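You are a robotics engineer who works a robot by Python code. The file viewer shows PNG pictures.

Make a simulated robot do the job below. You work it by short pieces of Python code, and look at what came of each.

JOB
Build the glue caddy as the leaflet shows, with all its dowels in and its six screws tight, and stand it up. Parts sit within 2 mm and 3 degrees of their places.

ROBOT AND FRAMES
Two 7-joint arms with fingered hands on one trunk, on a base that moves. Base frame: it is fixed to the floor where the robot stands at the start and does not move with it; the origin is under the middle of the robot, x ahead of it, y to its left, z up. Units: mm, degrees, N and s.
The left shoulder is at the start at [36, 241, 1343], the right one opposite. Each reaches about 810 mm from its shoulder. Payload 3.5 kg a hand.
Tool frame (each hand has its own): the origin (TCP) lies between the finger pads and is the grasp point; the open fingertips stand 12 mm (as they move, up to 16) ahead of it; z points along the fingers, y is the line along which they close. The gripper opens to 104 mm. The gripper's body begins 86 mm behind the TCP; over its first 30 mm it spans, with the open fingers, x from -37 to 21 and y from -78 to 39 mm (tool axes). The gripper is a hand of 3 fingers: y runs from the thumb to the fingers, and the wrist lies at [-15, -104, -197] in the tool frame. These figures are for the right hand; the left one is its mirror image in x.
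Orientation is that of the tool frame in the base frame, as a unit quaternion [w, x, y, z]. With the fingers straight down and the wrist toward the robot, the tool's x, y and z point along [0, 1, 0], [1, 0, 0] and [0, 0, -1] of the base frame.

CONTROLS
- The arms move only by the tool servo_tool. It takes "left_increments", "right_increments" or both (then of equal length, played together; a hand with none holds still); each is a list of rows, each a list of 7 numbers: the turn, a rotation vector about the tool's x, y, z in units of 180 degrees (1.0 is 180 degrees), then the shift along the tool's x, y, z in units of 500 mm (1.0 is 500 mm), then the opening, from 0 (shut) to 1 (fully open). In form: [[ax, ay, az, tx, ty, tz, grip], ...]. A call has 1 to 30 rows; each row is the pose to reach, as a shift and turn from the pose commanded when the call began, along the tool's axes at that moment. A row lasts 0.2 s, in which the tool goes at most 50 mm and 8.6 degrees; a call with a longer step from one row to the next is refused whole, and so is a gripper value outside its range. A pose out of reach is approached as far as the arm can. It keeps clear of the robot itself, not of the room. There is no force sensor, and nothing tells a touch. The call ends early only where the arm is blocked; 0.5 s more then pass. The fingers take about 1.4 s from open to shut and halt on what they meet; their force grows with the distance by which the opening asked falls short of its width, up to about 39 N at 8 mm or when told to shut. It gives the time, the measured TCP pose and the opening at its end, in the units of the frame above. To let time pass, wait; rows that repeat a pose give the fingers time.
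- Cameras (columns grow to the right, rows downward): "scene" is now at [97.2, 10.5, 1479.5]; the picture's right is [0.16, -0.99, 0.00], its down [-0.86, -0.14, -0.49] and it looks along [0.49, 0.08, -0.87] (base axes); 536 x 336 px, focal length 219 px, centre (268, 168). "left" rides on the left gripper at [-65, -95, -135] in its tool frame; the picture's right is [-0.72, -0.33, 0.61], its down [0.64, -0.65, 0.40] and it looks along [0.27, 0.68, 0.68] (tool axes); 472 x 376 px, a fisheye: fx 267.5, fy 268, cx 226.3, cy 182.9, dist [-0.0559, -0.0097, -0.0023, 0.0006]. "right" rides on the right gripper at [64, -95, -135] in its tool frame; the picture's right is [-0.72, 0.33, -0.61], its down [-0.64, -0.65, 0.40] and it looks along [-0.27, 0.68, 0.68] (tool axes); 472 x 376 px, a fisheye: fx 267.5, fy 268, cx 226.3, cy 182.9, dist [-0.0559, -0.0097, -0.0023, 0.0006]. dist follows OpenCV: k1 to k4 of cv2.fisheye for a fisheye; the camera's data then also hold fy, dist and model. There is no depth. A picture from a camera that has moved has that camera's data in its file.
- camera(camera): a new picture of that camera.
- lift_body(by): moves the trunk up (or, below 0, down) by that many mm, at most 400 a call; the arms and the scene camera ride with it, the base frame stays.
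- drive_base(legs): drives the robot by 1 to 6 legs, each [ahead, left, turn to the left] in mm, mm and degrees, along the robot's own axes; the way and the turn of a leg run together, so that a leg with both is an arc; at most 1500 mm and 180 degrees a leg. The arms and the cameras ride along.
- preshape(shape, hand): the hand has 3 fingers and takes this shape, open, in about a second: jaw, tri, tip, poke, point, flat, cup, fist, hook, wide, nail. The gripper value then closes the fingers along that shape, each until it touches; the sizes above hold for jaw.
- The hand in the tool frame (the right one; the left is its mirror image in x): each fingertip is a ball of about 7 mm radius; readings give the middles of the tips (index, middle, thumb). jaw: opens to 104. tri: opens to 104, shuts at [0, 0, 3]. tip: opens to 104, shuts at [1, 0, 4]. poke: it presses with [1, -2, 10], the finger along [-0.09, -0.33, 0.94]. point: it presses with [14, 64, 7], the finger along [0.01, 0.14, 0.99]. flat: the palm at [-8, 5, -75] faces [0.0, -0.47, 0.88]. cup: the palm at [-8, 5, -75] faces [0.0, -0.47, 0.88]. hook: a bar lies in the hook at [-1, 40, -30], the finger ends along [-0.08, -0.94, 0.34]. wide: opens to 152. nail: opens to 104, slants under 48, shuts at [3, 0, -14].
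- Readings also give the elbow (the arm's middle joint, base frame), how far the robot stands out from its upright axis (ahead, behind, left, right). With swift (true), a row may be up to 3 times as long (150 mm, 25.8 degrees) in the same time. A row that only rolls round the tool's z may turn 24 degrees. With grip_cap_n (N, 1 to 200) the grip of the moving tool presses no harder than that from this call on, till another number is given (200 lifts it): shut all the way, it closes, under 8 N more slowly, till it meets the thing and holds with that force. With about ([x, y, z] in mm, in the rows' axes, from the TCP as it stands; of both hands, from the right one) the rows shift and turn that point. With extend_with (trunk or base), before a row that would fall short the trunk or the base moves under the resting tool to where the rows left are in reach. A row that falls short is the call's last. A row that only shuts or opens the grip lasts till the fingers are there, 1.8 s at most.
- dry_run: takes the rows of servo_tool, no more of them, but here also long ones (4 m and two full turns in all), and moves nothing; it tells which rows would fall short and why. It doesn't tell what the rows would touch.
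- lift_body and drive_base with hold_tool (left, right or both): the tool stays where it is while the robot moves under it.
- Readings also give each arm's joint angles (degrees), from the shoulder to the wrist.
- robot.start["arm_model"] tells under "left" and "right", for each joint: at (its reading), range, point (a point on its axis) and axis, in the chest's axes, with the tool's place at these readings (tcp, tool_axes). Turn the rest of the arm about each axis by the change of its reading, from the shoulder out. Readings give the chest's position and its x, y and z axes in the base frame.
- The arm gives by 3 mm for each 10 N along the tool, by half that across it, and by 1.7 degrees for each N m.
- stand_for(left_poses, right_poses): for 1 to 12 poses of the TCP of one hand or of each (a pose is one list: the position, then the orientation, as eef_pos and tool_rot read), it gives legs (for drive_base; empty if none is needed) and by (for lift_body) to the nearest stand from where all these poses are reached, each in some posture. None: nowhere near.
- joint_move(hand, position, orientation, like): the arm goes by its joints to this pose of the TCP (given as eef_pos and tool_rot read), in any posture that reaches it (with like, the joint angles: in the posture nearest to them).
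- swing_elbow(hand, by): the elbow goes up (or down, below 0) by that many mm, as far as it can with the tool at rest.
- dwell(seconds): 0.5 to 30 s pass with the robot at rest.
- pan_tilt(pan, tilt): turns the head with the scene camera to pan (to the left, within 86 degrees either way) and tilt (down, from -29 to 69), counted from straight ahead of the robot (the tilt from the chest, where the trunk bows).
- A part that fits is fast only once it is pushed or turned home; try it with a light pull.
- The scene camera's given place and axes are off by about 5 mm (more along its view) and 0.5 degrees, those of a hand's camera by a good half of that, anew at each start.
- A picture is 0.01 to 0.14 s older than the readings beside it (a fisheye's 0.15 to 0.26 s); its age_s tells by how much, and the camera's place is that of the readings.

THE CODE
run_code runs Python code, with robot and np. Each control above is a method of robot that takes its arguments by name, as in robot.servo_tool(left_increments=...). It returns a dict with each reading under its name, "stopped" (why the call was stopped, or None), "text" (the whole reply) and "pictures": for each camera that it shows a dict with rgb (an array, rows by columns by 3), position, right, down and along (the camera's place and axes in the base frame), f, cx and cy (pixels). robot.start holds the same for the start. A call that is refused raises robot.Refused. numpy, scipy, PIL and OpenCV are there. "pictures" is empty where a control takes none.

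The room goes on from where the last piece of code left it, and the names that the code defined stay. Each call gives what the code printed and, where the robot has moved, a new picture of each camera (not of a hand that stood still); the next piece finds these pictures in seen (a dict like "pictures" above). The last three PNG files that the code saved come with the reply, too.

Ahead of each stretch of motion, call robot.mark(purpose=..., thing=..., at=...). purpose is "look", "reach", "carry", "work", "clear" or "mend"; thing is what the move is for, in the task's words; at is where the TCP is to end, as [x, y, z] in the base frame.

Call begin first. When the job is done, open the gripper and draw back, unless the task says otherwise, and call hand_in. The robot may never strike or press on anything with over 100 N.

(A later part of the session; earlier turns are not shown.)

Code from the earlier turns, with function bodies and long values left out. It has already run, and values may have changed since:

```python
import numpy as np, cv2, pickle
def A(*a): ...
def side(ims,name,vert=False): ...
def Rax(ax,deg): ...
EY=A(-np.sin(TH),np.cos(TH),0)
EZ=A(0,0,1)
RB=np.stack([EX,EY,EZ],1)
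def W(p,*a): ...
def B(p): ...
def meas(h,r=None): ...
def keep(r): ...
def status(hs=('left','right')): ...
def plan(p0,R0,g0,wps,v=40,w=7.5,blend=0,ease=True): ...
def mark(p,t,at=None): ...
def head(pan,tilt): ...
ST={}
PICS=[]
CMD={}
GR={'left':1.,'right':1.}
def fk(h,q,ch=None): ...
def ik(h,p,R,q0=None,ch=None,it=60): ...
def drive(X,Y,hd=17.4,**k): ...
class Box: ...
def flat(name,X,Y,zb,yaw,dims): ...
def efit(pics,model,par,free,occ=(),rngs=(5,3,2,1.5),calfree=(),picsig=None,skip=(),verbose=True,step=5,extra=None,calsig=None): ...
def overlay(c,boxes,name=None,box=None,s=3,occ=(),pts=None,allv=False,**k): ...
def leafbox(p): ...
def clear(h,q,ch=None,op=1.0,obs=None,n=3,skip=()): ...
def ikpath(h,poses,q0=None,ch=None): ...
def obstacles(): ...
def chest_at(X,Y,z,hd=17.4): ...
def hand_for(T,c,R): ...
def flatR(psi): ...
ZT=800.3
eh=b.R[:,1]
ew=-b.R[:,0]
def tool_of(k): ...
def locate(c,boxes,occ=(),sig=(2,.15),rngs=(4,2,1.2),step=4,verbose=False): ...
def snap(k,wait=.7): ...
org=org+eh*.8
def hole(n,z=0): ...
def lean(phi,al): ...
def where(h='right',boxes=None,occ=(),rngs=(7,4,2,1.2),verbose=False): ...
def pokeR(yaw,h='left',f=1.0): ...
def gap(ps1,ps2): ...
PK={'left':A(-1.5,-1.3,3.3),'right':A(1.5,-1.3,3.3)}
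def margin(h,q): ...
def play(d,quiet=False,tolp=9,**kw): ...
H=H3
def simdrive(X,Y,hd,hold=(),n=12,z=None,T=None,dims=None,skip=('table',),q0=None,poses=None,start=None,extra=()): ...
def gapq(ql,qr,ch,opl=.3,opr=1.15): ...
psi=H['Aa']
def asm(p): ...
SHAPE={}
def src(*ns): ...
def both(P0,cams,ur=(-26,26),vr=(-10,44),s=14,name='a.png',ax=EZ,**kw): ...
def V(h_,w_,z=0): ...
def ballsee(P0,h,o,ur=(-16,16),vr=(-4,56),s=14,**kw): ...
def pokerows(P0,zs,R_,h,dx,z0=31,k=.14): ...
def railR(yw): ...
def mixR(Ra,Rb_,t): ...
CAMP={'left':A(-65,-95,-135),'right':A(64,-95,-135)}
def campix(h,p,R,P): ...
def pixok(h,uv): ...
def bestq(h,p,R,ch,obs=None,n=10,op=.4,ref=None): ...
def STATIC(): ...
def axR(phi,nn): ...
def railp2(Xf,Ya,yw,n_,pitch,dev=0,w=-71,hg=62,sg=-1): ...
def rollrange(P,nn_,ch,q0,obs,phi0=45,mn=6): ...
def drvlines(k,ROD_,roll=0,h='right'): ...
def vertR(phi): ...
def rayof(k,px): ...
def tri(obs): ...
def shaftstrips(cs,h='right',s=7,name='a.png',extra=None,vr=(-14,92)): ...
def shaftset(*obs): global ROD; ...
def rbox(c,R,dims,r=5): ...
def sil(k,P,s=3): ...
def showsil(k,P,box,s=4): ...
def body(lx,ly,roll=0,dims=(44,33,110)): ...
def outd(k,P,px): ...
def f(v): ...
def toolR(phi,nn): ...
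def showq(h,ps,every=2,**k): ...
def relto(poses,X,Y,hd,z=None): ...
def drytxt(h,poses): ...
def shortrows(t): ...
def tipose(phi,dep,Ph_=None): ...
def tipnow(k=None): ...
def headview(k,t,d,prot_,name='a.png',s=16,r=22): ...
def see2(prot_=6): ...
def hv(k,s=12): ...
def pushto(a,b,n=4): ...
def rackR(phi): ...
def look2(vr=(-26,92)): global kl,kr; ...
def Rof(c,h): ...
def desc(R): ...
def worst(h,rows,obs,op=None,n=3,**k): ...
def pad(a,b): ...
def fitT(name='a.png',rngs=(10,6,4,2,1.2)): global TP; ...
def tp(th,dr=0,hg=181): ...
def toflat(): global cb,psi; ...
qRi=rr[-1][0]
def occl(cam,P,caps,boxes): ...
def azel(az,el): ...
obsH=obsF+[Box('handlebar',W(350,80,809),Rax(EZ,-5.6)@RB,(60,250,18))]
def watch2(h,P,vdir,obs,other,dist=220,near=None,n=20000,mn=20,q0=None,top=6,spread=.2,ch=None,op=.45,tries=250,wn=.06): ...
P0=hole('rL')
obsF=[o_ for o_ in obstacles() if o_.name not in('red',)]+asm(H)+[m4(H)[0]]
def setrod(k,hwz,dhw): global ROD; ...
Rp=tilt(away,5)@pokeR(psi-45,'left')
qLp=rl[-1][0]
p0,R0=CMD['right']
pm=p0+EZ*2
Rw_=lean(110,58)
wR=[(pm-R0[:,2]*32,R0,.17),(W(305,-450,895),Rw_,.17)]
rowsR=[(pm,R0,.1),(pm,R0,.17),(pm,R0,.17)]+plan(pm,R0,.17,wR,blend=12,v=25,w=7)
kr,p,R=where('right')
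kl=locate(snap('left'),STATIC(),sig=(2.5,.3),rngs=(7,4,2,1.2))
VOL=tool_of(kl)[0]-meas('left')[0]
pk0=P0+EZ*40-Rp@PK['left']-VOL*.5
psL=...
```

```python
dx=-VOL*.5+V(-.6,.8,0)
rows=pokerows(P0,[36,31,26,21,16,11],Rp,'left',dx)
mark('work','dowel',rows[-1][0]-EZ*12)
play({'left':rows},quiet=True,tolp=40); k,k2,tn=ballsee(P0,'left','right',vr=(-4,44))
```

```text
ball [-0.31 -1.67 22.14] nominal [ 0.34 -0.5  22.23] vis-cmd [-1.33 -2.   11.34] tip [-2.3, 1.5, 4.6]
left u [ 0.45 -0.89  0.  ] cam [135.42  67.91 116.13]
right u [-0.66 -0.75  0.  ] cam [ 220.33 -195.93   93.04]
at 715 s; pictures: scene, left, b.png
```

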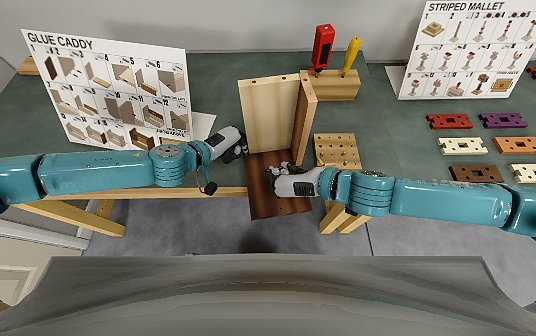

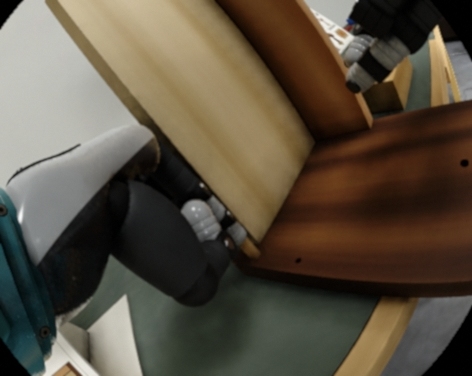

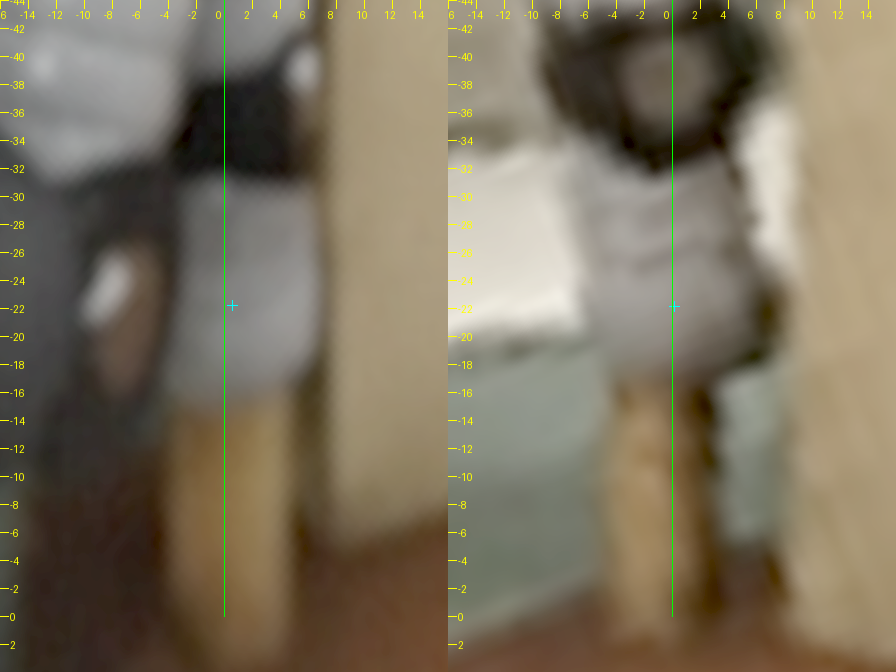

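```python
play({'left':pokerows(P0,[8,5],Rp,'left',dx)},quiet=True,tolp=40); k,k2,tn=ballsee(P0,'left','right',vr=(-4,44))
```

```text
ball [ 0.45 -0.89 21.02] nominal [ 0.35 -0.52 20.39] vis-cmd [-1.92 -2.58 15.49] tip [-2.4, 0.8, 3.5]
left u [ 0.45 -0.89  0.  ] cam [135.83  68.07 113.57]
right u [-0.66 -0.75  0.  ] cam [ 220.63 -195.75   93.24]
at 716 s; pictures: scene, b.png
```

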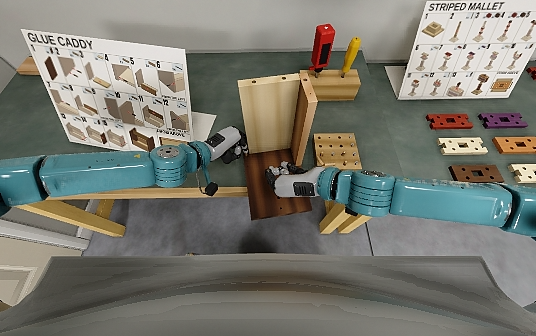

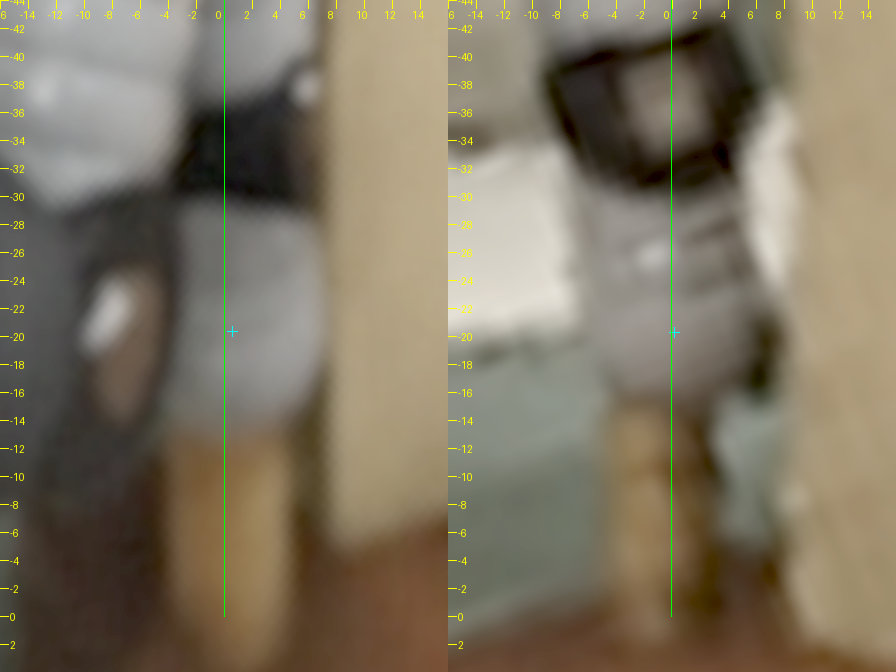

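```python
last=None
for i,c in enumerate(PICS):
    if 'right_eef_pos' in c and 313<c['t']<385 and c['t']!=last:
        last=c['t']; b_=B(A(*c['robot x, y, heading'][:2],0))
        print(i,round(c['t']),'R',B(c['right_eef_pos']).round(),c['right_opening'],desc(Rof(c,'right')),'| L',B(c['left_eef_pos']).round(),c['left_opening'],desc(Rof(c,'left')),'base',b_[:2].round(),c['robot x, y, heading'][2],round(c['chest position'][2]))
```

```text
261 322 R [ 265. -486.  995.] 95.5 y az 124 el 0 | z az 34 tilt 25 | L [354. 118. 864.] 97.8 y az -6 el 0 | z az -12 tilt 0 base [ -72. -421.] 17.0 1337
263 328 R [ 266. -486.  995.] 94.2 y az 124 el 0 | z az 34 tilt 25 | L [345. 117. 856.] 76.8 y az -6 el 0 | z az -12 tilt 0 base [ -72. -421.] 17.0 1337
269 337 R [ 266. -486.  995.] 94.2 y az 124 el 0 | z az 34 tilt 25 | L [337. 117. 888.] 72.6 y az -6 el 0 | z az 7 tilt 0 base [ -72. -421.] 17.0 1337
272 346 R [ 266. -486.  994.] 94.2 y az 124 el -0 | z az 34 tilt 25 | L [ 360. -400.  903.] 71.1 y az -57 el -0 | z az -147 tilt 13 base [ -72. -421.] 17.0 1337
275 348 R [ 306. -433.  925.] 94.2 y az 124 el -0 | z az 34 tilt 22 | L [ 361. -400.  903.] 71.2 y az -56 el 0 | z az -146 tilt 13 base [ -72. -421.] 17.0 1337
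278 353 R [ 314. -430.  902.] 77.4 y az 124 el -0 | z az 34 tilt 22 | L [ 360. -399.  903.] 71.2 y az -56 el 0 | z az -146 tilt 13 base [ -72. -421.] 17.0 1337
281 358 R [ 314. -430.  902.] 75.7 y az 124 el -0 | z az 34 tilt 22 | L [ 358. -344.  960.] 0.0 y az -56 el -0 | z az -148 tilt 13 base [ -72. -421.] 17.0 1337
284 363 R [ 467. -518.  996.] 75.5 y az 3 el 0 | z az 93 tilt 63 | L [ 440. -443.  902.] 0.0 y az -95 el 31 | z az -35 tilt 51 base [ -72. -421.] 17.0 1338
287 364 R [ 470. -516.  986.] 75.5 y az 1 el -0 | z az 92 tilt 64 | L [ 441. -443.  901.] 0.0 y az -95 el 31 | z az -35 tilt 51 base [ -72. -421.] 17.0 1338
290 365 R [ 470. -515.  984.] 75.4 y az 2 el 0 | z az 92 tilt 65 | L [ 441. -443.  901.] 0.0 y az -95 el 31 | z az -35 tilt 51 base [ -72. -421.] 17.0 1338
294 365 R [ 470. -515.  984.] 75.4 y az 2 el -0 | z az 92 tilt 65 | L [ 441. -443.  901.] 0.0 y az -95 el 31 | z az -35 tilt 51 base [ -72. -421.] 17.0 1338
299 367 R [ 471. -514.  978.] 75.1 y az 2 el 0 | z az 92 tilt 65 | L [ 440. -443.  901.] 0.0 y az -95 el 31 | z az -35 tilt 51 base [ -72. -421.] 17.0 1338
303 370 R [ 471. -513.  979.] 75.0 y az 2 el 0 | z az 92 tilt 65 | L [ 490. -511. 1099.] 0.0 y az -46 el 19 | z az -63 tilt 20 base [ -72. -421.] 17.0 1337
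306 372 R [ 469. -514.  969.] 74.9 y az 2 el 1 | z az 91 tilt 65 | L [ 488. -509. 1080.] 0.0 y az -46 el 21 | z az -62 tilt 22 base [ -72. -421.] 17.0 1338
309 373 R [ 468. -515.  962.] 73.4 y az 2 el 1 | z az 91 tilt 65 | L [ 486. -509. 1075.] 0.0 y az -46 el 22 | z az -61 tilt 22 base [ -72. -421.] 17.0 1338
312 375 R [ 469. -513.  964.] 73.4 y az 2 el 0 | z az 92 tilt 65 | L [ 492. -509. 1107.] 0.0 y az -46 el 19 | z az -63 tilt 20 base [ -72. -421.] 17.0 1338
315 378 R [ 416. -504.  963.] 73.4 y az 2 el 0 | z az 92 tilt 65 | L [ 235. -301. 1010.] 0.0 y az -51 el 47 | z az -61 tilt 47 base [ -72. -421.] 17.0 1338
321 379 R [ 413. -498.  964.] 73.2 y az 4 el 0 | z az 94 tilt 65 | L [ 235. -301. 1010.] 0.0 y az -51 el 47 | z az -61 tilt 47 base [ -72. -421.] 17.0 1338
327 380 R [ 413. -498.  964.] 73.2 y az 2 el 0 | z az 92 tilt 65 | L [ 235. -301. 1010.] 0.0 y az -51 el 47 | z az -61 tilt 47 base [ -72. -421.] 17.0 1338
at 716 s; pictures: none, as the robot has not moved
```

```python
def TLof(p,s=0,dep=0):
    Rt=np.stack([A(0,1,0),A(-1,0,0),A(0,0,1)],1)@Rax((0,1,0),p); return (A(0,s,-dep),Rt)
def lyingL(X,Y,yw):
    Q=Rax(EZ,yw)@RB; return W(X,Y,ZT+8.85),np.stack([-Q[:,0],Q[:,1],-EZ],1)
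print(np.round(railR(psi+90),2),np.round(eh,2), EY, RB[:,1].round(2))
c2,R2=lyingL(H['r2X'],H['r2Y'],H['r2a'])
Rgoal=np.stack([eh,-EZ,np.cross(eh,-EZ)],1); cgoal=org+eh*40+ew*71+EZ*125
obsW=[o_ for o_ in obstacles() if o_.name!='table']+asm(H)
for pit in (12,20):
    TL=TLof(pit,-1,2.8)
    for z in (1250,1337):
        ch=chest_at(-72,-421,z,17); p_,R_=hand_for(TL,cgoal+EZ*10,Rgoal); s0=bestq('left',p_,R_,ch,[o_ for o_ in obsW if o_.name not in('bottom',)],n=8,op=.8)
        print('place',pit,z,desc(R_),[x[1:] for x in s0[:2]])
TL=TLof(20,-1,2.8); pp,Rpk=hand_for(TL,c2,R2); print(B(pp),desc(Rpk))
for X,Y,hd,z in [(150,40,0,1150),(150,40,-15,1150),(150,0,0,1150),(120,40,0,1100),(150,60,0,1230),(150,0,15,1150),(150,-40,0,1150)]:
    ch=chest_at(X,Y,z,hd); s0=bestq('left',pp,Rpk,ch,obsW,n=8,op=1); print((X,Y,hd,z),[x[1:] for x in s0[:2]])
```

```text
[[-0.9  -0.    0.43]
 [-0.43 -0.   -0.9 ]
 [ 0.   -1.    0.  ]] [-0.9  -0.43  0.  ] [-0.3   0.95  0.  ] [-0.3   0.95  0.  ]
place 12 1250 y az 8 el 0 | z az -82 tilt 78 [(31, array([ 32.,  52., -69., 113., 120.,  16.,   9.]), array([  88.,   39., 1067.]), (71, 'fing', 'leaf')), (23, array([ -5.,   0.,   0., 113.,  65., -49.,  19.]), array([ -41., -180.,  946.]), (71, 'fing', 'leaf'))]
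place 12 1337 y az 8 el 0 | z az -82 tilt 78 [(53, array([ 26.,  41., -69.,  91.,  67.,  17.,  58.]), array([  71.,   -2., 1117.]), (71, 'fing', 'leaf')), (31, array([ -3.,   8.,  -8.,  91.,  88., -36.,  -3.]), array([ -35., -145., 1035.]), (71, 'fing', 'leaf'))]
place 20 1250 y az 8 el 0 | z az -82 tilt 70 [(24, array([ -3.,   1.,  -2., 118.,  53., -53.,  27.]), array([ -35., -175.,  946.]), (76, 'fing', 'leaf')), (21, array([ 46.,  55., -83., 118., 143.,  24., -10.]), array([ 117.,   48., 1100.]), (76, 'fing', 'leaf'))]
place 20 1337 y az 8 el 0 | z az -82 tilt 70 [(47, array([ 29.,  44., -71.,  97., 108.,  12.,  15.]), array([  77.,    8., 1128.]), (76, 'fing', 'leaf')), (33, array([ -3.,  10., -11.,  97.,  70., -34.,  12.]), array([ -36., -133., 1037.]), (76, 'fing', 'leaf'))]
[812.36 396.33 811.95] y az -3 el 0 | z az 87 tilt 20
(150, 40, 0, 1150) [(41, array([ 25.,  45.,  -1.,  92.,  19., -74.,  10.]), array([441., 423., 947.]), (47, 'fing', 'wallB')), (37, array([ 31.,  17.,  25.,  92.,  -2., -78., -21.]), array([452., 304., 892.]), (47, 'fing', 'wallB'))]
(150, 40, -15, 1150) [(43, array([-10.,  49.,  33., 101.,  25., -71.,  12.]), array([438., 422., 962.]), (47, 'fing', 'wallB')), (20, array([  66.,   98.,  -89.,  101., -144.,   45., -120.]), array([ 499.,  462., 1154.]), (47, 'fing', 'wallB'))]
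(150, 0, 0, 1150) [(45, array([ 22.,  47.,   3.,  89.,  23., -70.,   6.]), array([433., 397., 955.]), (47, 'fing', 'wallB')), (38, array([ 32.,  19.,  31.,  89.,   1., -77., -27.]), array([456., 274., 898.]), (27, 'elbow', 'leaf'))]
(120, 40, 0, 1100) [(35, array([ 35.,  46.,  -1.,  91.,  21., -80.,   6.]), array([448., 415., 913.]), (47, 'fing', 'wallB')), (31, array([ 37.,  29.,  15.,  91.,   6., -84., -12.]), array([456., 347., 874.]), (47, 'fing', 'wallB'))]
(150, 60, 0, 1230) [(53, array([ 26.,  39., -11.,  78.,  12., -62.,  15.]), array([ 434.,  417., 1011.]), (47, 'fing', 'wallB')), (26, array([ 35.,   3.,  39.,  78., -15., -60., -32.]), array([444., 253., 974.]), (47, 'fing', 'wallB'))]
(150, 0, 15, 1150) [(56, array([ 64.,  47., -58.,  73.,  34., -59.,  23.]), array([ 439.,  432., 1028.]), (47, 'fing', 'wallB')), (47, array([ 48.,  31., -20.,  73.,  16., -68.,   1.]), array([430., 378., 958.]), (47, 'fing', 'wallB'))]
(150, -40, 0, 1150) [(49, array([ 21.,  50.,   7.,  84.,  27., -66.,   1.]), array([429., 368., 963.]), (47, 'fing', 'wallB')), (30, array([  77.,   79.,  -90.,   84., -134.,   43., -141.]), array([ 458.,  421., 1114.]), (47, 'fing', 'wallB'))]
at 716 s; pictures: none, as the robot has not moved
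```

```python
for X,Y,hd in [(100,40,17),(120,40,17),(100,80,5),(80,80,0),(100,40,0),(120,20,8),(60,80,-10)]:
    ch=chest_at(X,Y,1229,hd); s0=bestq('left',pp,Rpk,ch,obsW,n=8,op=1); print((X,Y,hd),[x[1:] for x in s0[:1]],[clear('left',x[2],ch,1,[o_ for o_ in obsW if o_.name in('wallL','doorhandle','leaf')],n=2) for x in s0[:1]])
print(ST['r']['stands out'])
```

```text
(100, 40, 17) [] []
(120, 40, 17) [(30, array([ 60.,  15., -29.,  32.,  10., -44.,   3.]), array([ 433.,  344., 1070.]), (47, 'fing', 'wallB'))] [[(134, 'fore', 'leaf'), (154, 'wrist', 'leaf')]]
(100, 80, 5) [(50, array([ 47.,  27., -21.,  53.,   8., -54.,  10.]), array([ 430.,  387., 1035.]), (47, 'fing', 'wallB'))] [[(149, 'fore', 'leaf'), (152, 'wrist', 'leaf')]]
(80, 80, 0) [(50, array([ 45.,  32., -17.,  52.,  10., -53.,   9.]), array([ 429.,  380., 1038.]), (47, 'fing', 'wallB'))] [[(152, 'fore', 'leaf'), (156, 'wrist', 'leaf')]]
(100, 40, 0) [(56, array([ 38.,  36., -13.,  58.,  14., -54.,   6.]), array([ 427.,  371., 1031.]), (47, 'fing', 'wallB'))] [[(143, 'fore', 'leaf'), (153, 'wrist', 'leaf')]]
(120, 20, 8) [(51, array([ 45.,  30., -19.,  53.,  13., -52.,   3.]), array([ 427.,  358., 1036.]), (47, 'fing', 'wallB'))] [[(139, 'fore', 'leaf'), (155, 'wrist', 'leaf')]]
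(60, 80, -10) [(55, array([ 33.,  41.,  -6.,  57.,  14., -54.,   9.]), array([ 429.,  381., 1035.]), (47, 'fing', 'wallB'))] [[(149, 'fore', 'leaf'), (154, 'wrist', 'leaf')]]
[494.0, 240.0, 504.0, 510.0]
at 716 s; pictures: none, as the robot has not moved
```

```python
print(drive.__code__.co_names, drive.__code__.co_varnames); 
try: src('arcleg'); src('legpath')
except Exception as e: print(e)
pL,RL=CMD['left']; Rt_L=Rax(EZ,16.5)@Rpk
upL=pokerows(P0,[14,24,36],Rp,'left',dx)
wL=[(upL[-1][0]+EZ*25+W(-40,35,0)-W(0,0,0),Rp,1),(W(270,-220,930),mixR(Rp,Rt_L,.4),1),(W(240,-20,960),Rt_L,1)]
rowsL=upL+plan(upL[-1][0],Rp,1,wL,blend=25,v=38,w=7); SHAPE['left']='poke'; print(worst('left',rowsL[4:],obsH),shortrows(drytxt('left',rowsL))); SHAPE['left']=None; rl=showq('left',rowsL,every=4)
pR,RR=CMD['right']
for pp_,R_ in [((225,-590,900),lean(100,45)),((215,-620,900),lean(70,35)),((230,-620,890),lean(60,25))]:
    rowsR=plan(pR,RR,.17,[(W(265,-500,900),mixR(RR,R_,.3),.17),(W(*pp_),R_,.17)],blend=20,v=20); print(worst('right',rowsR,obsH),shortrows(drytxt('right',rowsR))); rr=ikpath('right',rowsR); print(rr[-1][0].round(),B(fk('right',rr[-1][0])[2][3]).round())
```

```text
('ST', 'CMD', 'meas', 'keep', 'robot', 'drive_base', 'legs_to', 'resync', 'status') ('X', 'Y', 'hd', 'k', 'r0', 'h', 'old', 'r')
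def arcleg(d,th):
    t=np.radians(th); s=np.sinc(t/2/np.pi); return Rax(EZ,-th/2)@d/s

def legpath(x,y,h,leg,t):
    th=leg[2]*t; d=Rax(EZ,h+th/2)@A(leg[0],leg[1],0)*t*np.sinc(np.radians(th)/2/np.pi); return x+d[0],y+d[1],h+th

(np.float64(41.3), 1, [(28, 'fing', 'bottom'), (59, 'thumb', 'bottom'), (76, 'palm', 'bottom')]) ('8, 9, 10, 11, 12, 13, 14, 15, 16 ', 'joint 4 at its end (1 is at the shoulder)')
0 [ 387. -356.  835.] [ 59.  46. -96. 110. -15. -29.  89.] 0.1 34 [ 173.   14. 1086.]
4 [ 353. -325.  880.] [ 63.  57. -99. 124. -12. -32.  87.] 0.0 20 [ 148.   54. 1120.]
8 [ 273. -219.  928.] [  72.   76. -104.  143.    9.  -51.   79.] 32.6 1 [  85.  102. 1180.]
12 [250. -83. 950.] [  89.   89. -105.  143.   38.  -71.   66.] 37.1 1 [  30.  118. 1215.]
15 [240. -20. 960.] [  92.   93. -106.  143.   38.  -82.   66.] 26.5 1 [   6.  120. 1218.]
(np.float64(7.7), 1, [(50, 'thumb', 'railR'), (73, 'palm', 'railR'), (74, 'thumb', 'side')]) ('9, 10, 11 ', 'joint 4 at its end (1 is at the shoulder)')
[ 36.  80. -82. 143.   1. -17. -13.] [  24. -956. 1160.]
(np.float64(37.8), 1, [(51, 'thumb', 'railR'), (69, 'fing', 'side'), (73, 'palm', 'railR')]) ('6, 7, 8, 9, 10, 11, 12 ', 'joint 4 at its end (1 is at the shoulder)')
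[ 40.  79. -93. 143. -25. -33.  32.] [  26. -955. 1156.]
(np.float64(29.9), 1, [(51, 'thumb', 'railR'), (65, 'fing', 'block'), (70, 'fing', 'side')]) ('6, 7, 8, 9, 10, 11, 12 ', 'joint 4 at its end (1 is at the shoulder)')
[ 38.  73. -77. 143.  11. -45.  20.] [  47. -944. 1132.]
at 716 s; pictures: scene
```

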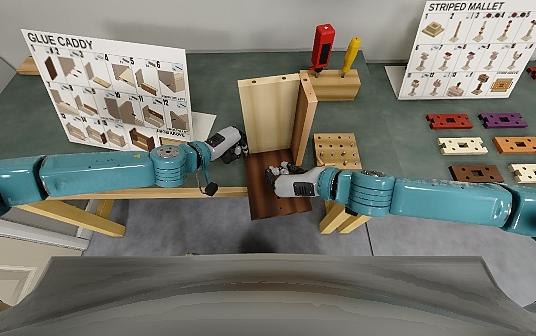

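```python
RpR=pokeR(psi+45,'right')
wL=[(upL[-1][0]+EZ*25+W(-40,35,0)-W(0,0,0),Rp,1),(W(345,-270,1050),mixR(Rp,Rt_L,.5),1),(W(390,-80,1150),Rt_L,1)]
rowsL=upL+plan(upL[-1][0],Rp,1,wL,blend=40,v=40,w=7); SHAPE['left']='poke'; print(len(rowsL),worst('left',rowsL[4:],obsH),shortrows(drytxt('left',rowsL))); SHAPE['left']=None; rl=showq('left',rowsL,every=5)
wR=[(W(295,-470,1040),mixR(RR,RpR,.35),.17),(W(330,-480,1135),mixR(RR,RpR,.6),.17),(W(400,-480,1175),mixR(RR,RpR,.8),.17)]
rowsR=plan(pR,RR,.17,wR,blend=30,v=32,w=7); print(len(rowsR),worst('right',rowsR,obsH),shortrows(drytxt('right',rowsR))); rr=showq('right',rowsR,every=4)
a_,b_=pad(rowsL,rowsR); print(gap(a_,b_))
simdrive(90,50,0,q0={'left':rl[-1][0],'right':rr[-1][0]},skip=('table',),extra=asm(H))
```

```text
17 (np.float64(5.7), 1, [(23, 'fing', 'bottom'), (54, 'thumb', 'bottom'), (71, 'palm', 'bottom')]) ('9, 10, 11 ', 'joint 4 at its end (1 is at the shoulder)')
0 [ 387. -356.  835.] [ 59.  46. -96. 110. -15. -29.  89.] 0.1 34 [ 173.   14. 1086.]
5 [ 348. -313.  914.] [  71.   59. -101.  132.   -1.  -43.   83.] 0.1 12 [ 153.   60. 1145.]
10 [ 353. -237. 1067.] [103.  56. -91. 143.  52. -88.  79.] 0.0 1 [ 184.   51. 1249.]
15 [ 388.  -88. 1146.] [ 115.   63.  -89.  124.   65. -103.   60.] 0.0 12 [ 149.   71. 1280.]
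16 [ 390.  -80. 1150.] [ 116.   63.  -89.  122.   65. -104.   59.] 0.2 11 [ 148.   71. 1281.]
13 (np.float64(10.5), 1, [(34, 'thumb', 'railR'), (55, 'palm', 'railR'), (60, 'fing', 'railR')]) ('5, 6, 7, 8 ', 'joint 4 at its end (1 is at the shoulder)')
0 [ 304. -452.  909.] [ 47.  49. -85. 131.   6. -29. -23.] 0.0 13 [ 128. -874. 1063.]
4 [ 297. -468. 1024.] [ 63.  53. -74. 143.  38. -43. -10.] 10.0 1 [ 157. -889. 1121.]
8 [ 333. -479. 1130.] [ 79.  50. -59. 138.  66. -56.   7.] 0.0 6 [ 188. -882. 1177.]
12 [ 400. -480. 1175.] [ 85.  43. -57. 118.  80. -59.   7.] 0.1 26 [ 217. -857. 1198.]
(75, 0, 'cam', 'fing')
left (98, 'fing', 'leaf', 0.75) part (999,) ik 0 margin 999 end [ 628.  248. 1150.]
right (94, 'thumb', 'bottom', 0.33) part (999,) ik 0 margin 999 end [ 524. -138. 1175.]
at 716 s; pictures: scene
```

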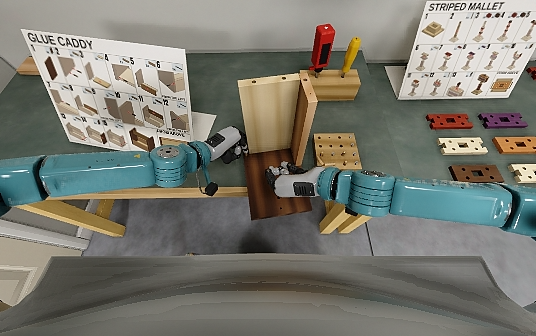

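```python
wL=[(upL[-1][0]+EZ*25+W(-25,35,0)-W(0,0,0),Rp,1),(W(385,-290,1050),mixR(Rp,Rt_L,.25),1),(W(400,-230,1150),mixR(Rp,Rt_L,.55),1),(W(420,-90,1160),mixR(Rp,Rt_L,.9),1)]
rowsL=upL+plan(upL[-1][0],Rp,1,wL,blend=40,v=40,w=7); SHAPE['left']='poke'; print(len(rowsL),worst('left',rowsL[4:],obsH),shortrows(drytxt('left',rowsL))); SHAPE['left']=None; rl=showq('left',rowsL,every=5)
wR=[(W(325,-420,1000),mixR(RR,RpR,.25),.17),(W(335,-420,1125),mixR(RR,RpR,.5),.17),(W(400,-460,1175),mixR(RR,RpR,.8),.17)]
rowsR=plan(pR,RR,.17,wR,blend=30,v=32,w=7); print(len(rowsR),worst('right',rowsR,obsH),shortrows(drytxt('right',rowsR))); rr=showq('right',rowsR,every=4)
a_,b_=pad(rowsL,[(pR,RR,.17)]*6+rowsR); print(gap(a_,b_))
simdrive(90,50,0,q0={'left':rl[-1][0],'right':rr[-1][0]},skip=('table',),extra=asm(H))
```

```text
18 (np.float64(0.1), 7, [(20, 'fing', 'bottom'), (47, 'thumb', 'bottom'), (64, 'palm', 'bottom')]) ok
0 [ 387. -356.  835.] [ 59.  46. -96. 110. -15. -29.  89.] 0.1 34 [ 173.   14. 1086.]
5 [ 369. -315.  922.] [  74.   59. -102.  129.    2.  -37.   82.] 0.0 15 [ 160.   58. 1153.]
10 [ 391. -265. 1091.] [109.  59. -96. 136.  53. -67.  70.] 0.0 8 [ 171.   58. 1265.]
15 [ 416. -120. 1158.] [123.  61. -97. 121.  69. -91.  58.] 0.0 23 [ 149.   66. 1301.]
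17 [ 420.  -90. 1160.] [123.  62. -98. 117.  68. -93.  55.] 0.1 22 [ 146.   68. 1300.]
13 (np.float64(0.1), 6, [(47, 'thumb', 'railR'), (48, 'palm', 'railR'), (68, 'fing', 'bottom')]) ok
0 [ 308. -446.  909.] [ 48.  48. -85. 130.   7. -30. -23.] 0.0 14 [ 133. -869. 1061.]
4 [ 327. -420. 1025.] [ 63.  40. -74. 138.  32. -51.  -7.] 0.0 6 [ 196. -840. 1100.]
8 [ 348. -428. 1134.] [ 78.  37. -60. 133.  59. -62.   7.] 0.0 11 [ 231. -829. 1162.]
12 [ 400. -460. 1175.] [ 82.  38. -54. 118.  75. -64.   9.] 0.1 26 [ 231. -834. 1184.]
(74, 0, 'cam', 'fing')
left (103, 'thumb', 'leaf', 0.83) part (999,) ik 0 margin 999 end [ 654.  230. 1160.]
right (87, 'elbow', 'railR', 0.83) part (999,) ik 0 margin 999 end [ 529. -119. 1175.]
at 716 s; pictures: scene
```

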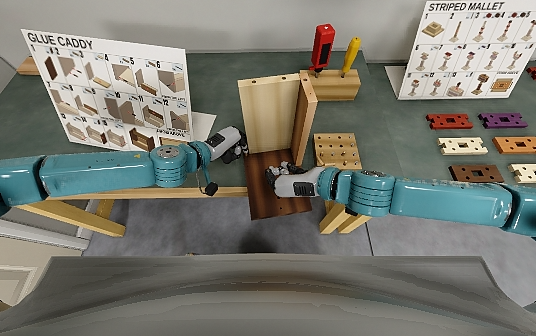

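```python
status()
print(len(rowsL),len(rowsR))
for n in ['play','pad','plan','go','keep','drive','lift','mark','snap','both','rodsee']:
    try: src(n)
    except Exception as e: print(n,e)
```

```text
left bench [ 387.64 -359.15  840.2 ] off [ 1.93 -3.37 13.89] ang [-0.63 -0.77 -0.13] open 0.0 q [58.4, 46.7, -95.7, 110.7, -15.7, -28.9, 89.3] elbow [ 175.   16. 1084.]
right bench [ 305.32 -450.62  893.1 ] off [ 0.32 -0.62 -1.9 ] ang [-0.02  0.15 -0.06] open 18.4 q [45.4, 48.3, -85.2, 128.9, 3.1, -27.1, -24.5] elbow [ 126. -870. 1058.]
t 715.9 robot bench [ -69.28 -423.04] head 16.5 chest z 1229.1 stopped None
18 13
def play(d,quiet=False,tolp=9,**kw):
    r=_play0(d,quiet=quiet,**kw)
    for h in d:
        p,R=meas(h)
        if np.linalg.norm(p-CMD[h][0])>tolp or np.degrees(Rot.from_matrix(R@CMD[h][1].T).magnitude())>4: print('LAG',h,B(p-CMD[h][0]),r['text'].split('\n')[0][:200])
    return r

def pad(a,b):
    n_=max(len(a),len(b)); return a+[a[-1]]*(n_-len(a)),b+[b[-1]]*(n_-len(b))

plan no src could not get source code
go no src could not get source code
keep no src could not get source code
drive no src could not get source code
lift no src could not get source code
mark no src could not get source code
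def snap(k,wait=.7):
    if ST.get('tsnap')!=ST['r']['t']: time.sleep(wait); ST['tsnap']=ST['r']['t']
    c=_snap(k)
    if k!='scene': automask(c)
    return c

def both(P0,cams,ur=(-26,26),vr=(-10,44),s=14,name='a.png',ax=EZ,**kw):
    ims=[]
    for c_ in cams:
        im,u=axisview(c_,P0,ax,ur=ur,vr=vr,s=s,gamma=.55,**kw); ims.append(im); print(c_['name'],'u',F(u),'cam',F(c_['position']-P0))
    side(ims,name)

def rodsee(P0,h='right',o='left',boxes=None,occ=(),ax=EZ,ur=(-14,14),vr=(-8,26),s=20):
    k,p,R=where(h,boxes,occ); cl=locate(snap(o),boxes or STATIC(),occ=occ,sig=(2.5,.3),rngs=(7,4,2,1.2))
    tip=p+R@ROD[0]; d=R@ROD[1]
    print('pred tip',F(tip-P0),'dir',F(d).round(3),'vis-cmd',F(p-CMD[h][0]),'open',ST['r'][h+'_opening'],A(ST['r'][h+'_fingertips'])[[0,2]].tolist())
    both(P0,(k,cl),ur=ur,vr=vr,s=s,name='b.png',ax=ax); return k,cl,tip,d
at 716 s; pictures: none, as the robot has not moved
```

```python
import inspect
print([B(r[0]).round(0).tolist() for r in rowsL[:8]])
mark('clear','dowel rL',rowsL[-1][0])
r=play({'left':rowsL[:5]})
k=locate(snap('right'),STATIC(),sig=(2.5,.3),rngs=(7,4,2,1.2))
P0=hole('rL',ZT+18) if True else None
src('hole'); print(B(P0))
both(P0,(k,),ur=(-20,20),vr=(-8,34),s=16)
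```

```text
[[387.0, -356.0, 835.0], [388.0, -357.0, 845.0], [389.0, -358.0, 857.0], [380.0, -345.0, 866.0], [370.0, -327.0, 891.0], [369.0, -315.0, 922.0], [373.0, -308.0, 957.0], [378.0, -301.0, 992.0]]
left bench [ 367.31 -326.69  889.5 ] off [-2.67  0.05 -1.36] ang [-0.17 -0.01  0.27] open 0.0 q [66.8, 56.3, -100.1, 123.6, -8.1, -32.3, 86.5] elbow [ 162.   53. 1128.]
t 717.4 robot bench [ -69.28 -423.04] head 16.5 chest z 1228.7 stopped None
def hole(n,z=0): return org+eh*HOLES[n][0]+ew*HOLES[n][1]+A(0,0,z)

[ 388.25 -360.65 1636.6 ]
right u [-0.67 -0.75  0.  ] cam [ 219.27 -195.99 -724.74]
at 717 s; pictures: scene, left, a.png
```

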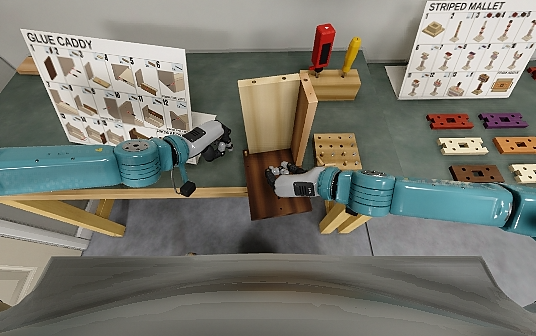

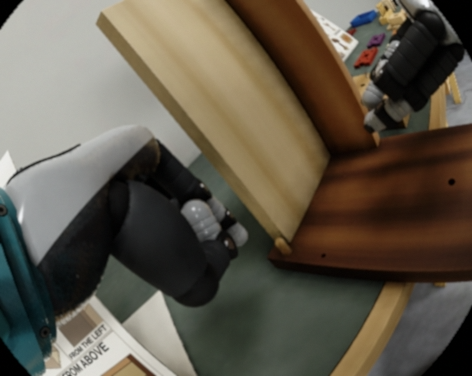

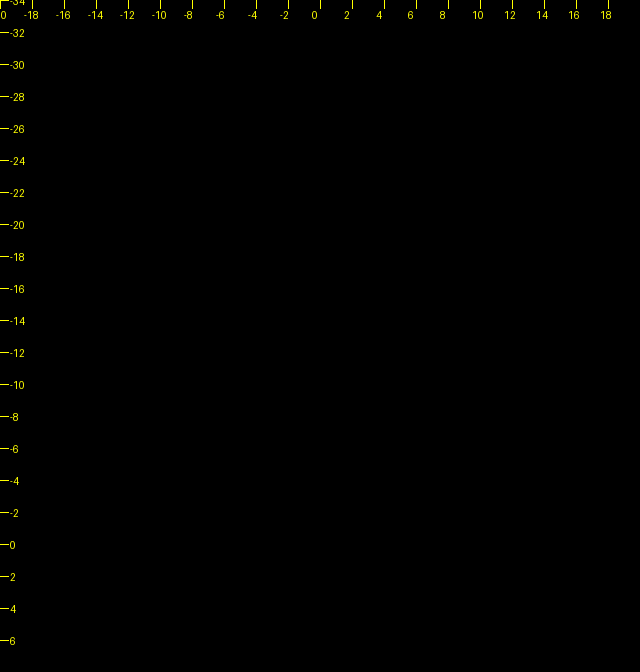

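```python
P0=hole('rL'); print(B(P0))
kl=locate(snap('left'),STATIC(),sig=(2.5,.3),rngs=(7,4,2,1.2))
both(P0,(k,kl),ur=(-20,20),vr=(-8,34),s=16)
```

```text
[ 388.25 -360.65  818.3 ]
right u [-0.67 -0.75  0.  ] cam [ 219.27 -195.99   93.56]
left u [ 0.54 -0.84  0.  ] cam [149.68  96.57 163.14]
at 717 s; pictures: a.png
```

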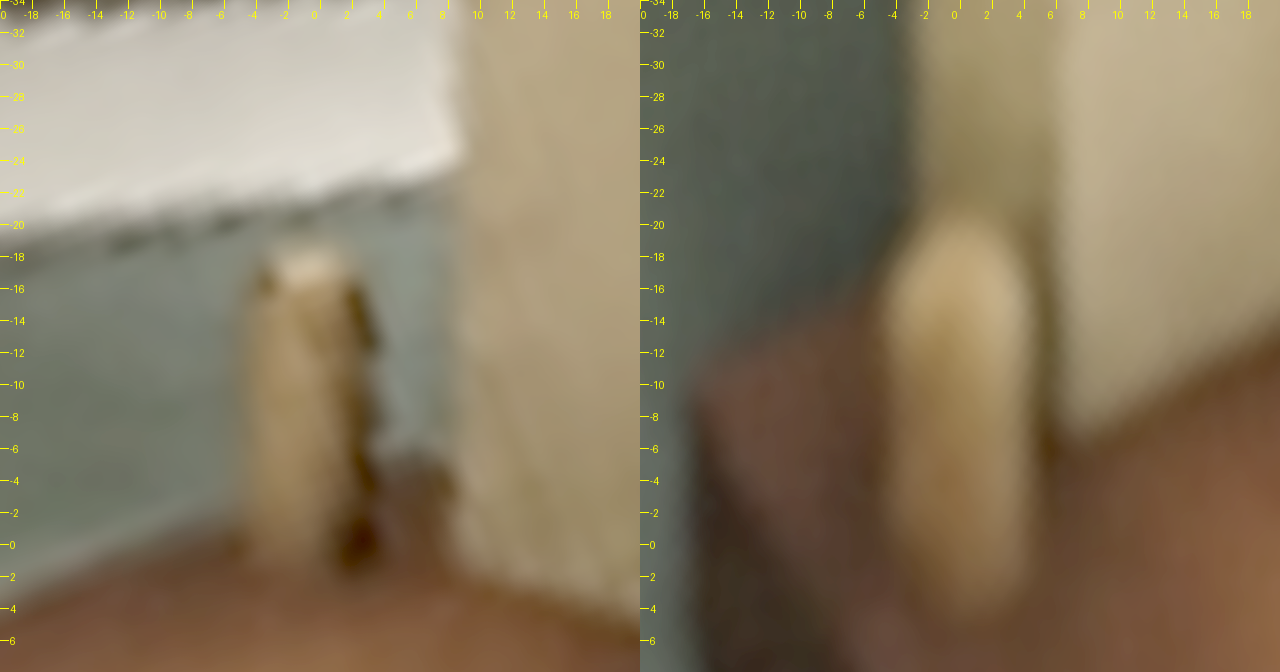

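```python
pR,RR=CMD['right']
mark('clear','dowel rL',rowsL[-1][0])
a_,b_=pad(rowsL[5:],[(pR,RR,.17)]*1+rowsR)
r=play({'left':a_,'right':b_})
print(simdrive(90,50,0))
```

```text
left bench [ 416.92  -89.47 1158.8 ] off [-3.08  0.53 -1.2 ] ang [-0.24  0.16  0.16] open 0.0 q [123.7, 62.4, -97.1, 118.1, 68.5, -94.1, 55.2] elbow [ 144.   70. 1296.]
right bench [ 401.48 -460.11 1174.2 ] off [ 1.48 -0.11 -0.8 ] ang [ 0.11 -0.15 -0.03] open 18.4 q [83.0, 38.3, -53.8, 118.4, 75.1, -63.6, 9.7] elbow [ 233. -835. 1184.]
t 720.7 robot bench [ -69.28 -423.04] head 16.5 chest z 1226.2 stopped None
left (101, 'thumb', 'leaf', 0.83) part (999,) ik 0 margin 999 end [ 652.  232. 1158.]
right (104, 'thumb', 'leaf', 1.0) part (999,) ik 0 margin 999 end [ 530. -118. 1174.]
101
at 721 s; pictures: scene, right, left
```

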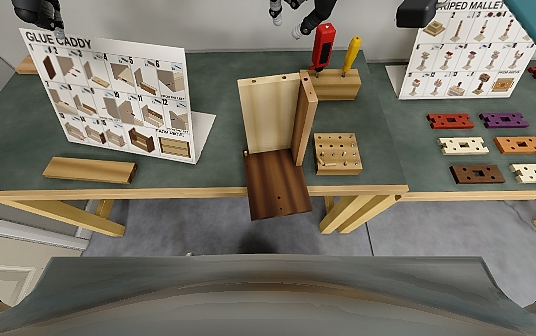

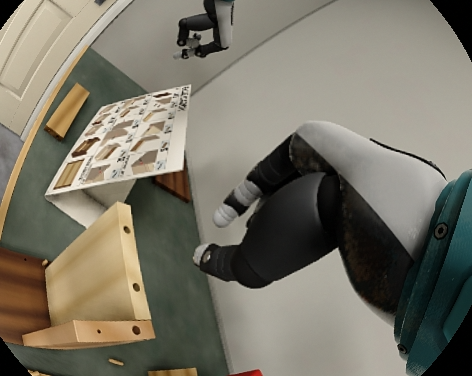

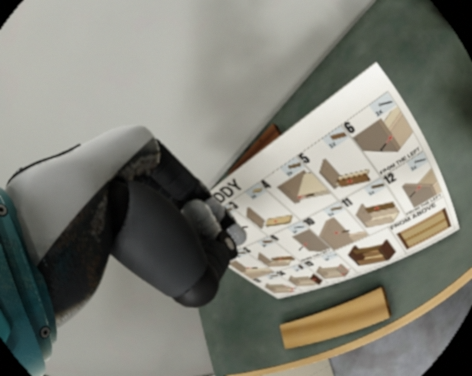

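```python
print(ST['r']['text'][:2500])
print([B(V(h_,w_,0)).round(0) for h_ in (0,210) for w_ in (-80,80)])
```

```text
t: 720.7
left_eef_pos: [424.6, 39.3, 1158.8]
left_tool_rot: [-0.115, 0.526, 0.839, 0.082]
left_opening: 0.0
left_shape: poke
left_fingertips: [[-2.0, 0.4, 2.7], [9.1, -4.3, -46.2], [-5.9, -3.4, -40.7]]
left_joint angles: [123.7, 62.4, -97.1, 118.1, 68.5, -94.1, 55.2]
left_elbow: [116.4, 109.5, 1295.8]
right_eef_pos: [520.7, -319.0, 1174.2]
right_tool_rot: [0.086, 0.076, 0.977, 0.177]
right_opening: 18.4
right_shape: tip
right_fingertips: [[-0.3, 16.2, 3.4], [-8.2, -3.3, -46.9], [-0.6, -16.8, 2.7]]
right_joint angles: [83.0, 38.3, -53.8, 118.4, 75.1, -63.6, 9.7]
right_elbow: [472.2, -727.1, 1184.5]
left joints allow a turn about the tool's z of: [160.0, -120.0]
right joints allow a turn about the tool's z of: [150.0, -180.0]
trunk travel left (down, up): [-323.0, 431.0]
robot x, y, heading: [60.4, -424.4, 16.5]
stands out: [527.0, 240.0, 561.0, 483.0]
chest position: [99.7, -411.1, 1226.2]
chest axes: [[0.9523, 0.2843, -0.1113], [-0.2861, 0.9582, 0.0], [0.1067, 0.0318, 0.9938]]
head pan, tilt: [-0.1, 61.9]
[array([ 11., -79.,   0.]), array([-11.,  79.,   0.]), array([-196., -109.,    0.]), array([-219.,   49.,    0.])]
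at 721 s; pictures: none, as the robot has not moved
```

```python
mark('reach','left rail',W(812,396,812))
drive(90,50,0)
r=robot.preshape(shape='jaw',hand='left'); keep(r); GR['left']=1.0; SHAPE['left']='jaw' if isinstance(SHAPE,dict) else None
head(20,45)
status()
```

```text
left bench [ 653.5   229.06 1158.9 ] off [0. 0. 0.] ang [0. 0. 0.] open 0.0 q [123.6, 62.4, -97.1, 118.1, 68.4, -94.1, 55.2] elbow [ 436.  461. 1299.]
right bench [ 529.54 -120.36 1173.7 ] off [0. 0. 0.] ang [0. 0. 0.] open 18.4 q [83.1, 38.3, -53.9, 118.4, 75.0, -63.6, 9.7] elbow [ 263. -432. 1185.]
t 723.9 robot bench [89.71 46.82] head 0.2 chest z 1226.5 stopped None
left bench [ 653.47  228.96 1159.  ] off [-0.03 -0.1   0.1 ] ang [0. 0. 0.] open 97.5 q [123.6, 62.4, -97.1, 118.1, 68.4, -94.1, 55.2] elbow [ 439.  459. 1294.]
right bench [ 529.41 -120.43 1173.7 ] off [-0.13 -0.07  0.  ] ang [0. 0. 0.] open 18.4 q [83.1, 38.3, -53.9, 118.4, 75.0, -63.6, 9.7] elbow [ 263. -432. 1185.]
t 726.0 robot bench [89.79 47.1 ] head 0.2 chest z 1226.5 stopped None
at 726 s; pictures: scene, right, left
```

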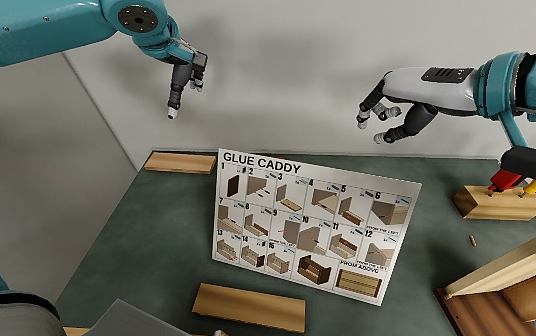

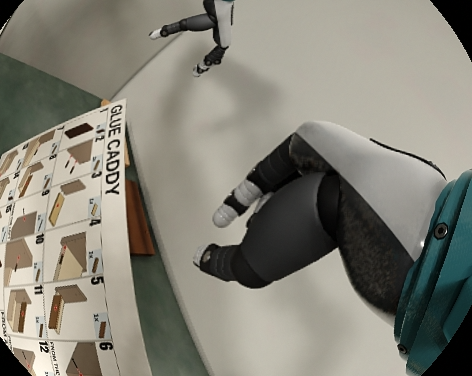

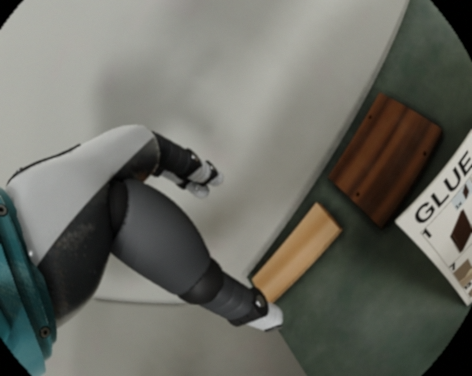

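```python
pics=[snap('left'),snap('scene')]
def mB(p):
    return [flat('r2',p['r2X'],p['r2Y'],ZT,p['r2a'],(79.7,249.7,17.7)),Box('B',W(p['BX'],p['BY'],ZT+8.85),flatR(p['Ba']),(160,210,17.7)),leafbox(H),flat('hd',p['hX'],p['hY'],ZT,p['ha'],(59.7,249.7,17.7))]
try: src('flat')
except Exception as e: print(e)
pp,sg,cams=efit(pics,mB,dict(H),dict(r2X=8,r2Y=8,r2a=3,BX=8,BY=8,Ba=3,hX=5,hY=5,ha=3),rngs=(8,5,3,2,1.2),picsig=(4,.4))
side([overlay(c_,mB(pp),None,s=2,gamma=.7) for c_ in cams],'a.png')
```

```text
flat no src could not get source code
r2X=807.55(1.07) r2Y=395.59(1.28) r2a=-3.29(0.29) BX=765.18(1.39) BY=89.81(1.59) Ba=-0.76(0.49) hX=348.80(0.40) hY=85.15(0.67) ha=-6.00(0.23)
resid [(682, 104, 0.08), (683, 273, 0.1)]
at 728 s; pictures: none, as the robot has not moved
```

View a.png

```text
The path a.png is not an absolute path, it should start with `/`. Maybe you meant /a.png?
```

```python
ims=[overlay(c_,mB(pp),None,s=2,gamma=.7) for c_ in cams]
print([type(i) for i in ims]); side(ims,'b.png')
import os; print(os.getcwd(), [(f,os.path.getmtime(f)) for f in ('a.png','b.png')])
```

```text
[<class 'PIL.Image.Image'>, <class 'PIL.Image.Image'>]
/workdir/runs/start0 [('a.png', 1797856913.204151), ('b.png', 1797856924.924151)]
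at 728 s; pictures: none, as the robot has not moved
```

View /workdir/runs/start0/b.png

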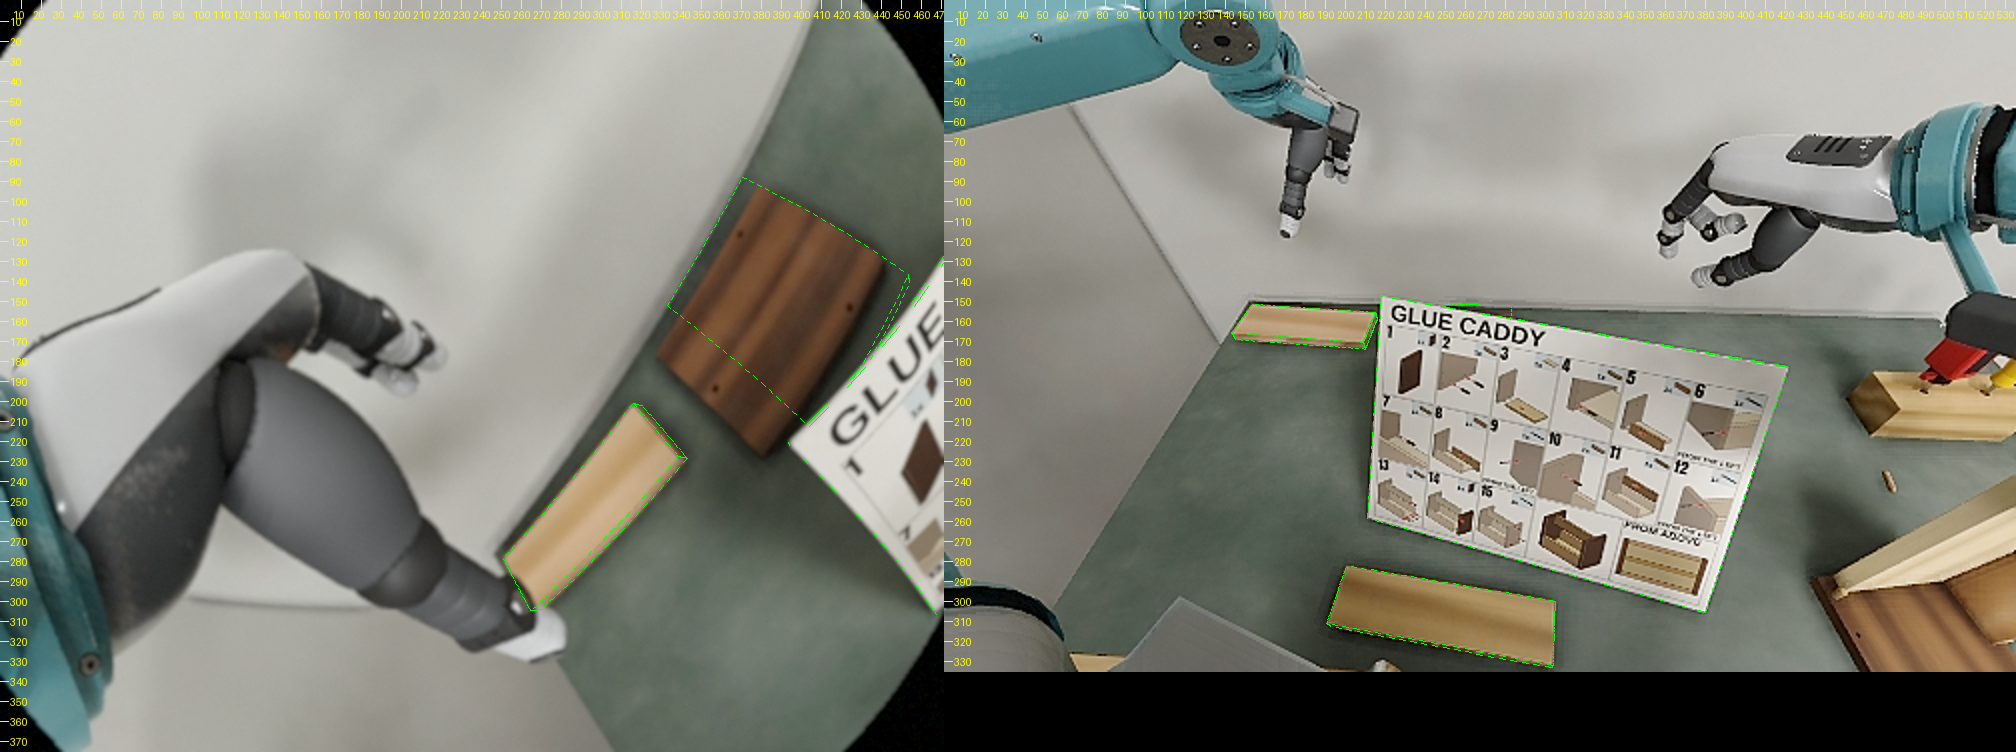

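```python
def mB(p):
    return [flat('r2',p['r2X'],p['r2Y'],ZT,p['r2a'],(79.7,249.7,17.7)),flat('B',p['BX'],p['BY'],ZT,p['Ba'],(160,210,17.7)),leafbox(H),flat('hd',p['hX'],p['hY'],ZT,p['ha'],(59.7,249.7,17.7))]
pp,sg,cams=efit(pics,mB,dict(H),dict(r2X=8,r2Y=8,r2a=3,BX=8,BY=8,Ba=3,hX=5,hY=5,ha=3),rngs=(8,5,3,2,1.2),picsig=(4,.4))
side([overlay(c_,mB(pp),None,s=1.5,gamma=.7) for c_ in cams],'a.png')
for c_,c0 in zip(cams,pics): print(B(c_['position']-c0['position']))
pp0,sg,cams0=efit(pics,mB,dict(pp),dict(r2X=8,r2Y=8,r2a=3,BX=8,BY=8,Ba=3,hX=5,hY=5,ha=3),rngs=(4,3,2,1.2),picsig=(1,.1))
```

```text
r2X=807.65(1.05) r2Y=395.16(1.30) r2a=-3.32(0.31) BX=769.58(1.17) BY=111.53(1.19) Ba=-1.20(0.32) hX=348.84(0.40) hY=85.22(0.68) ha=-6.02(0.23)
resid [(682, 141, 0.16), (683, 268, 0.1)]
[-0.32 -2.38 -4.21]
[-6.73 -4.5   5.68]
r2X=808.69(0.66) r2Y=394.66(0.81) r2a=-3.33(0.30) BX=770.56(0.67) BY=110.76(0.57) Ba=-1.29(0.28) hX=349.07(0.35) hY=85.50(0.61) ha=-6.08(0.21)
resid [(682, 138, 0.15), (683, 268, 0.1)]
at 728 s; pictures: a.png
```

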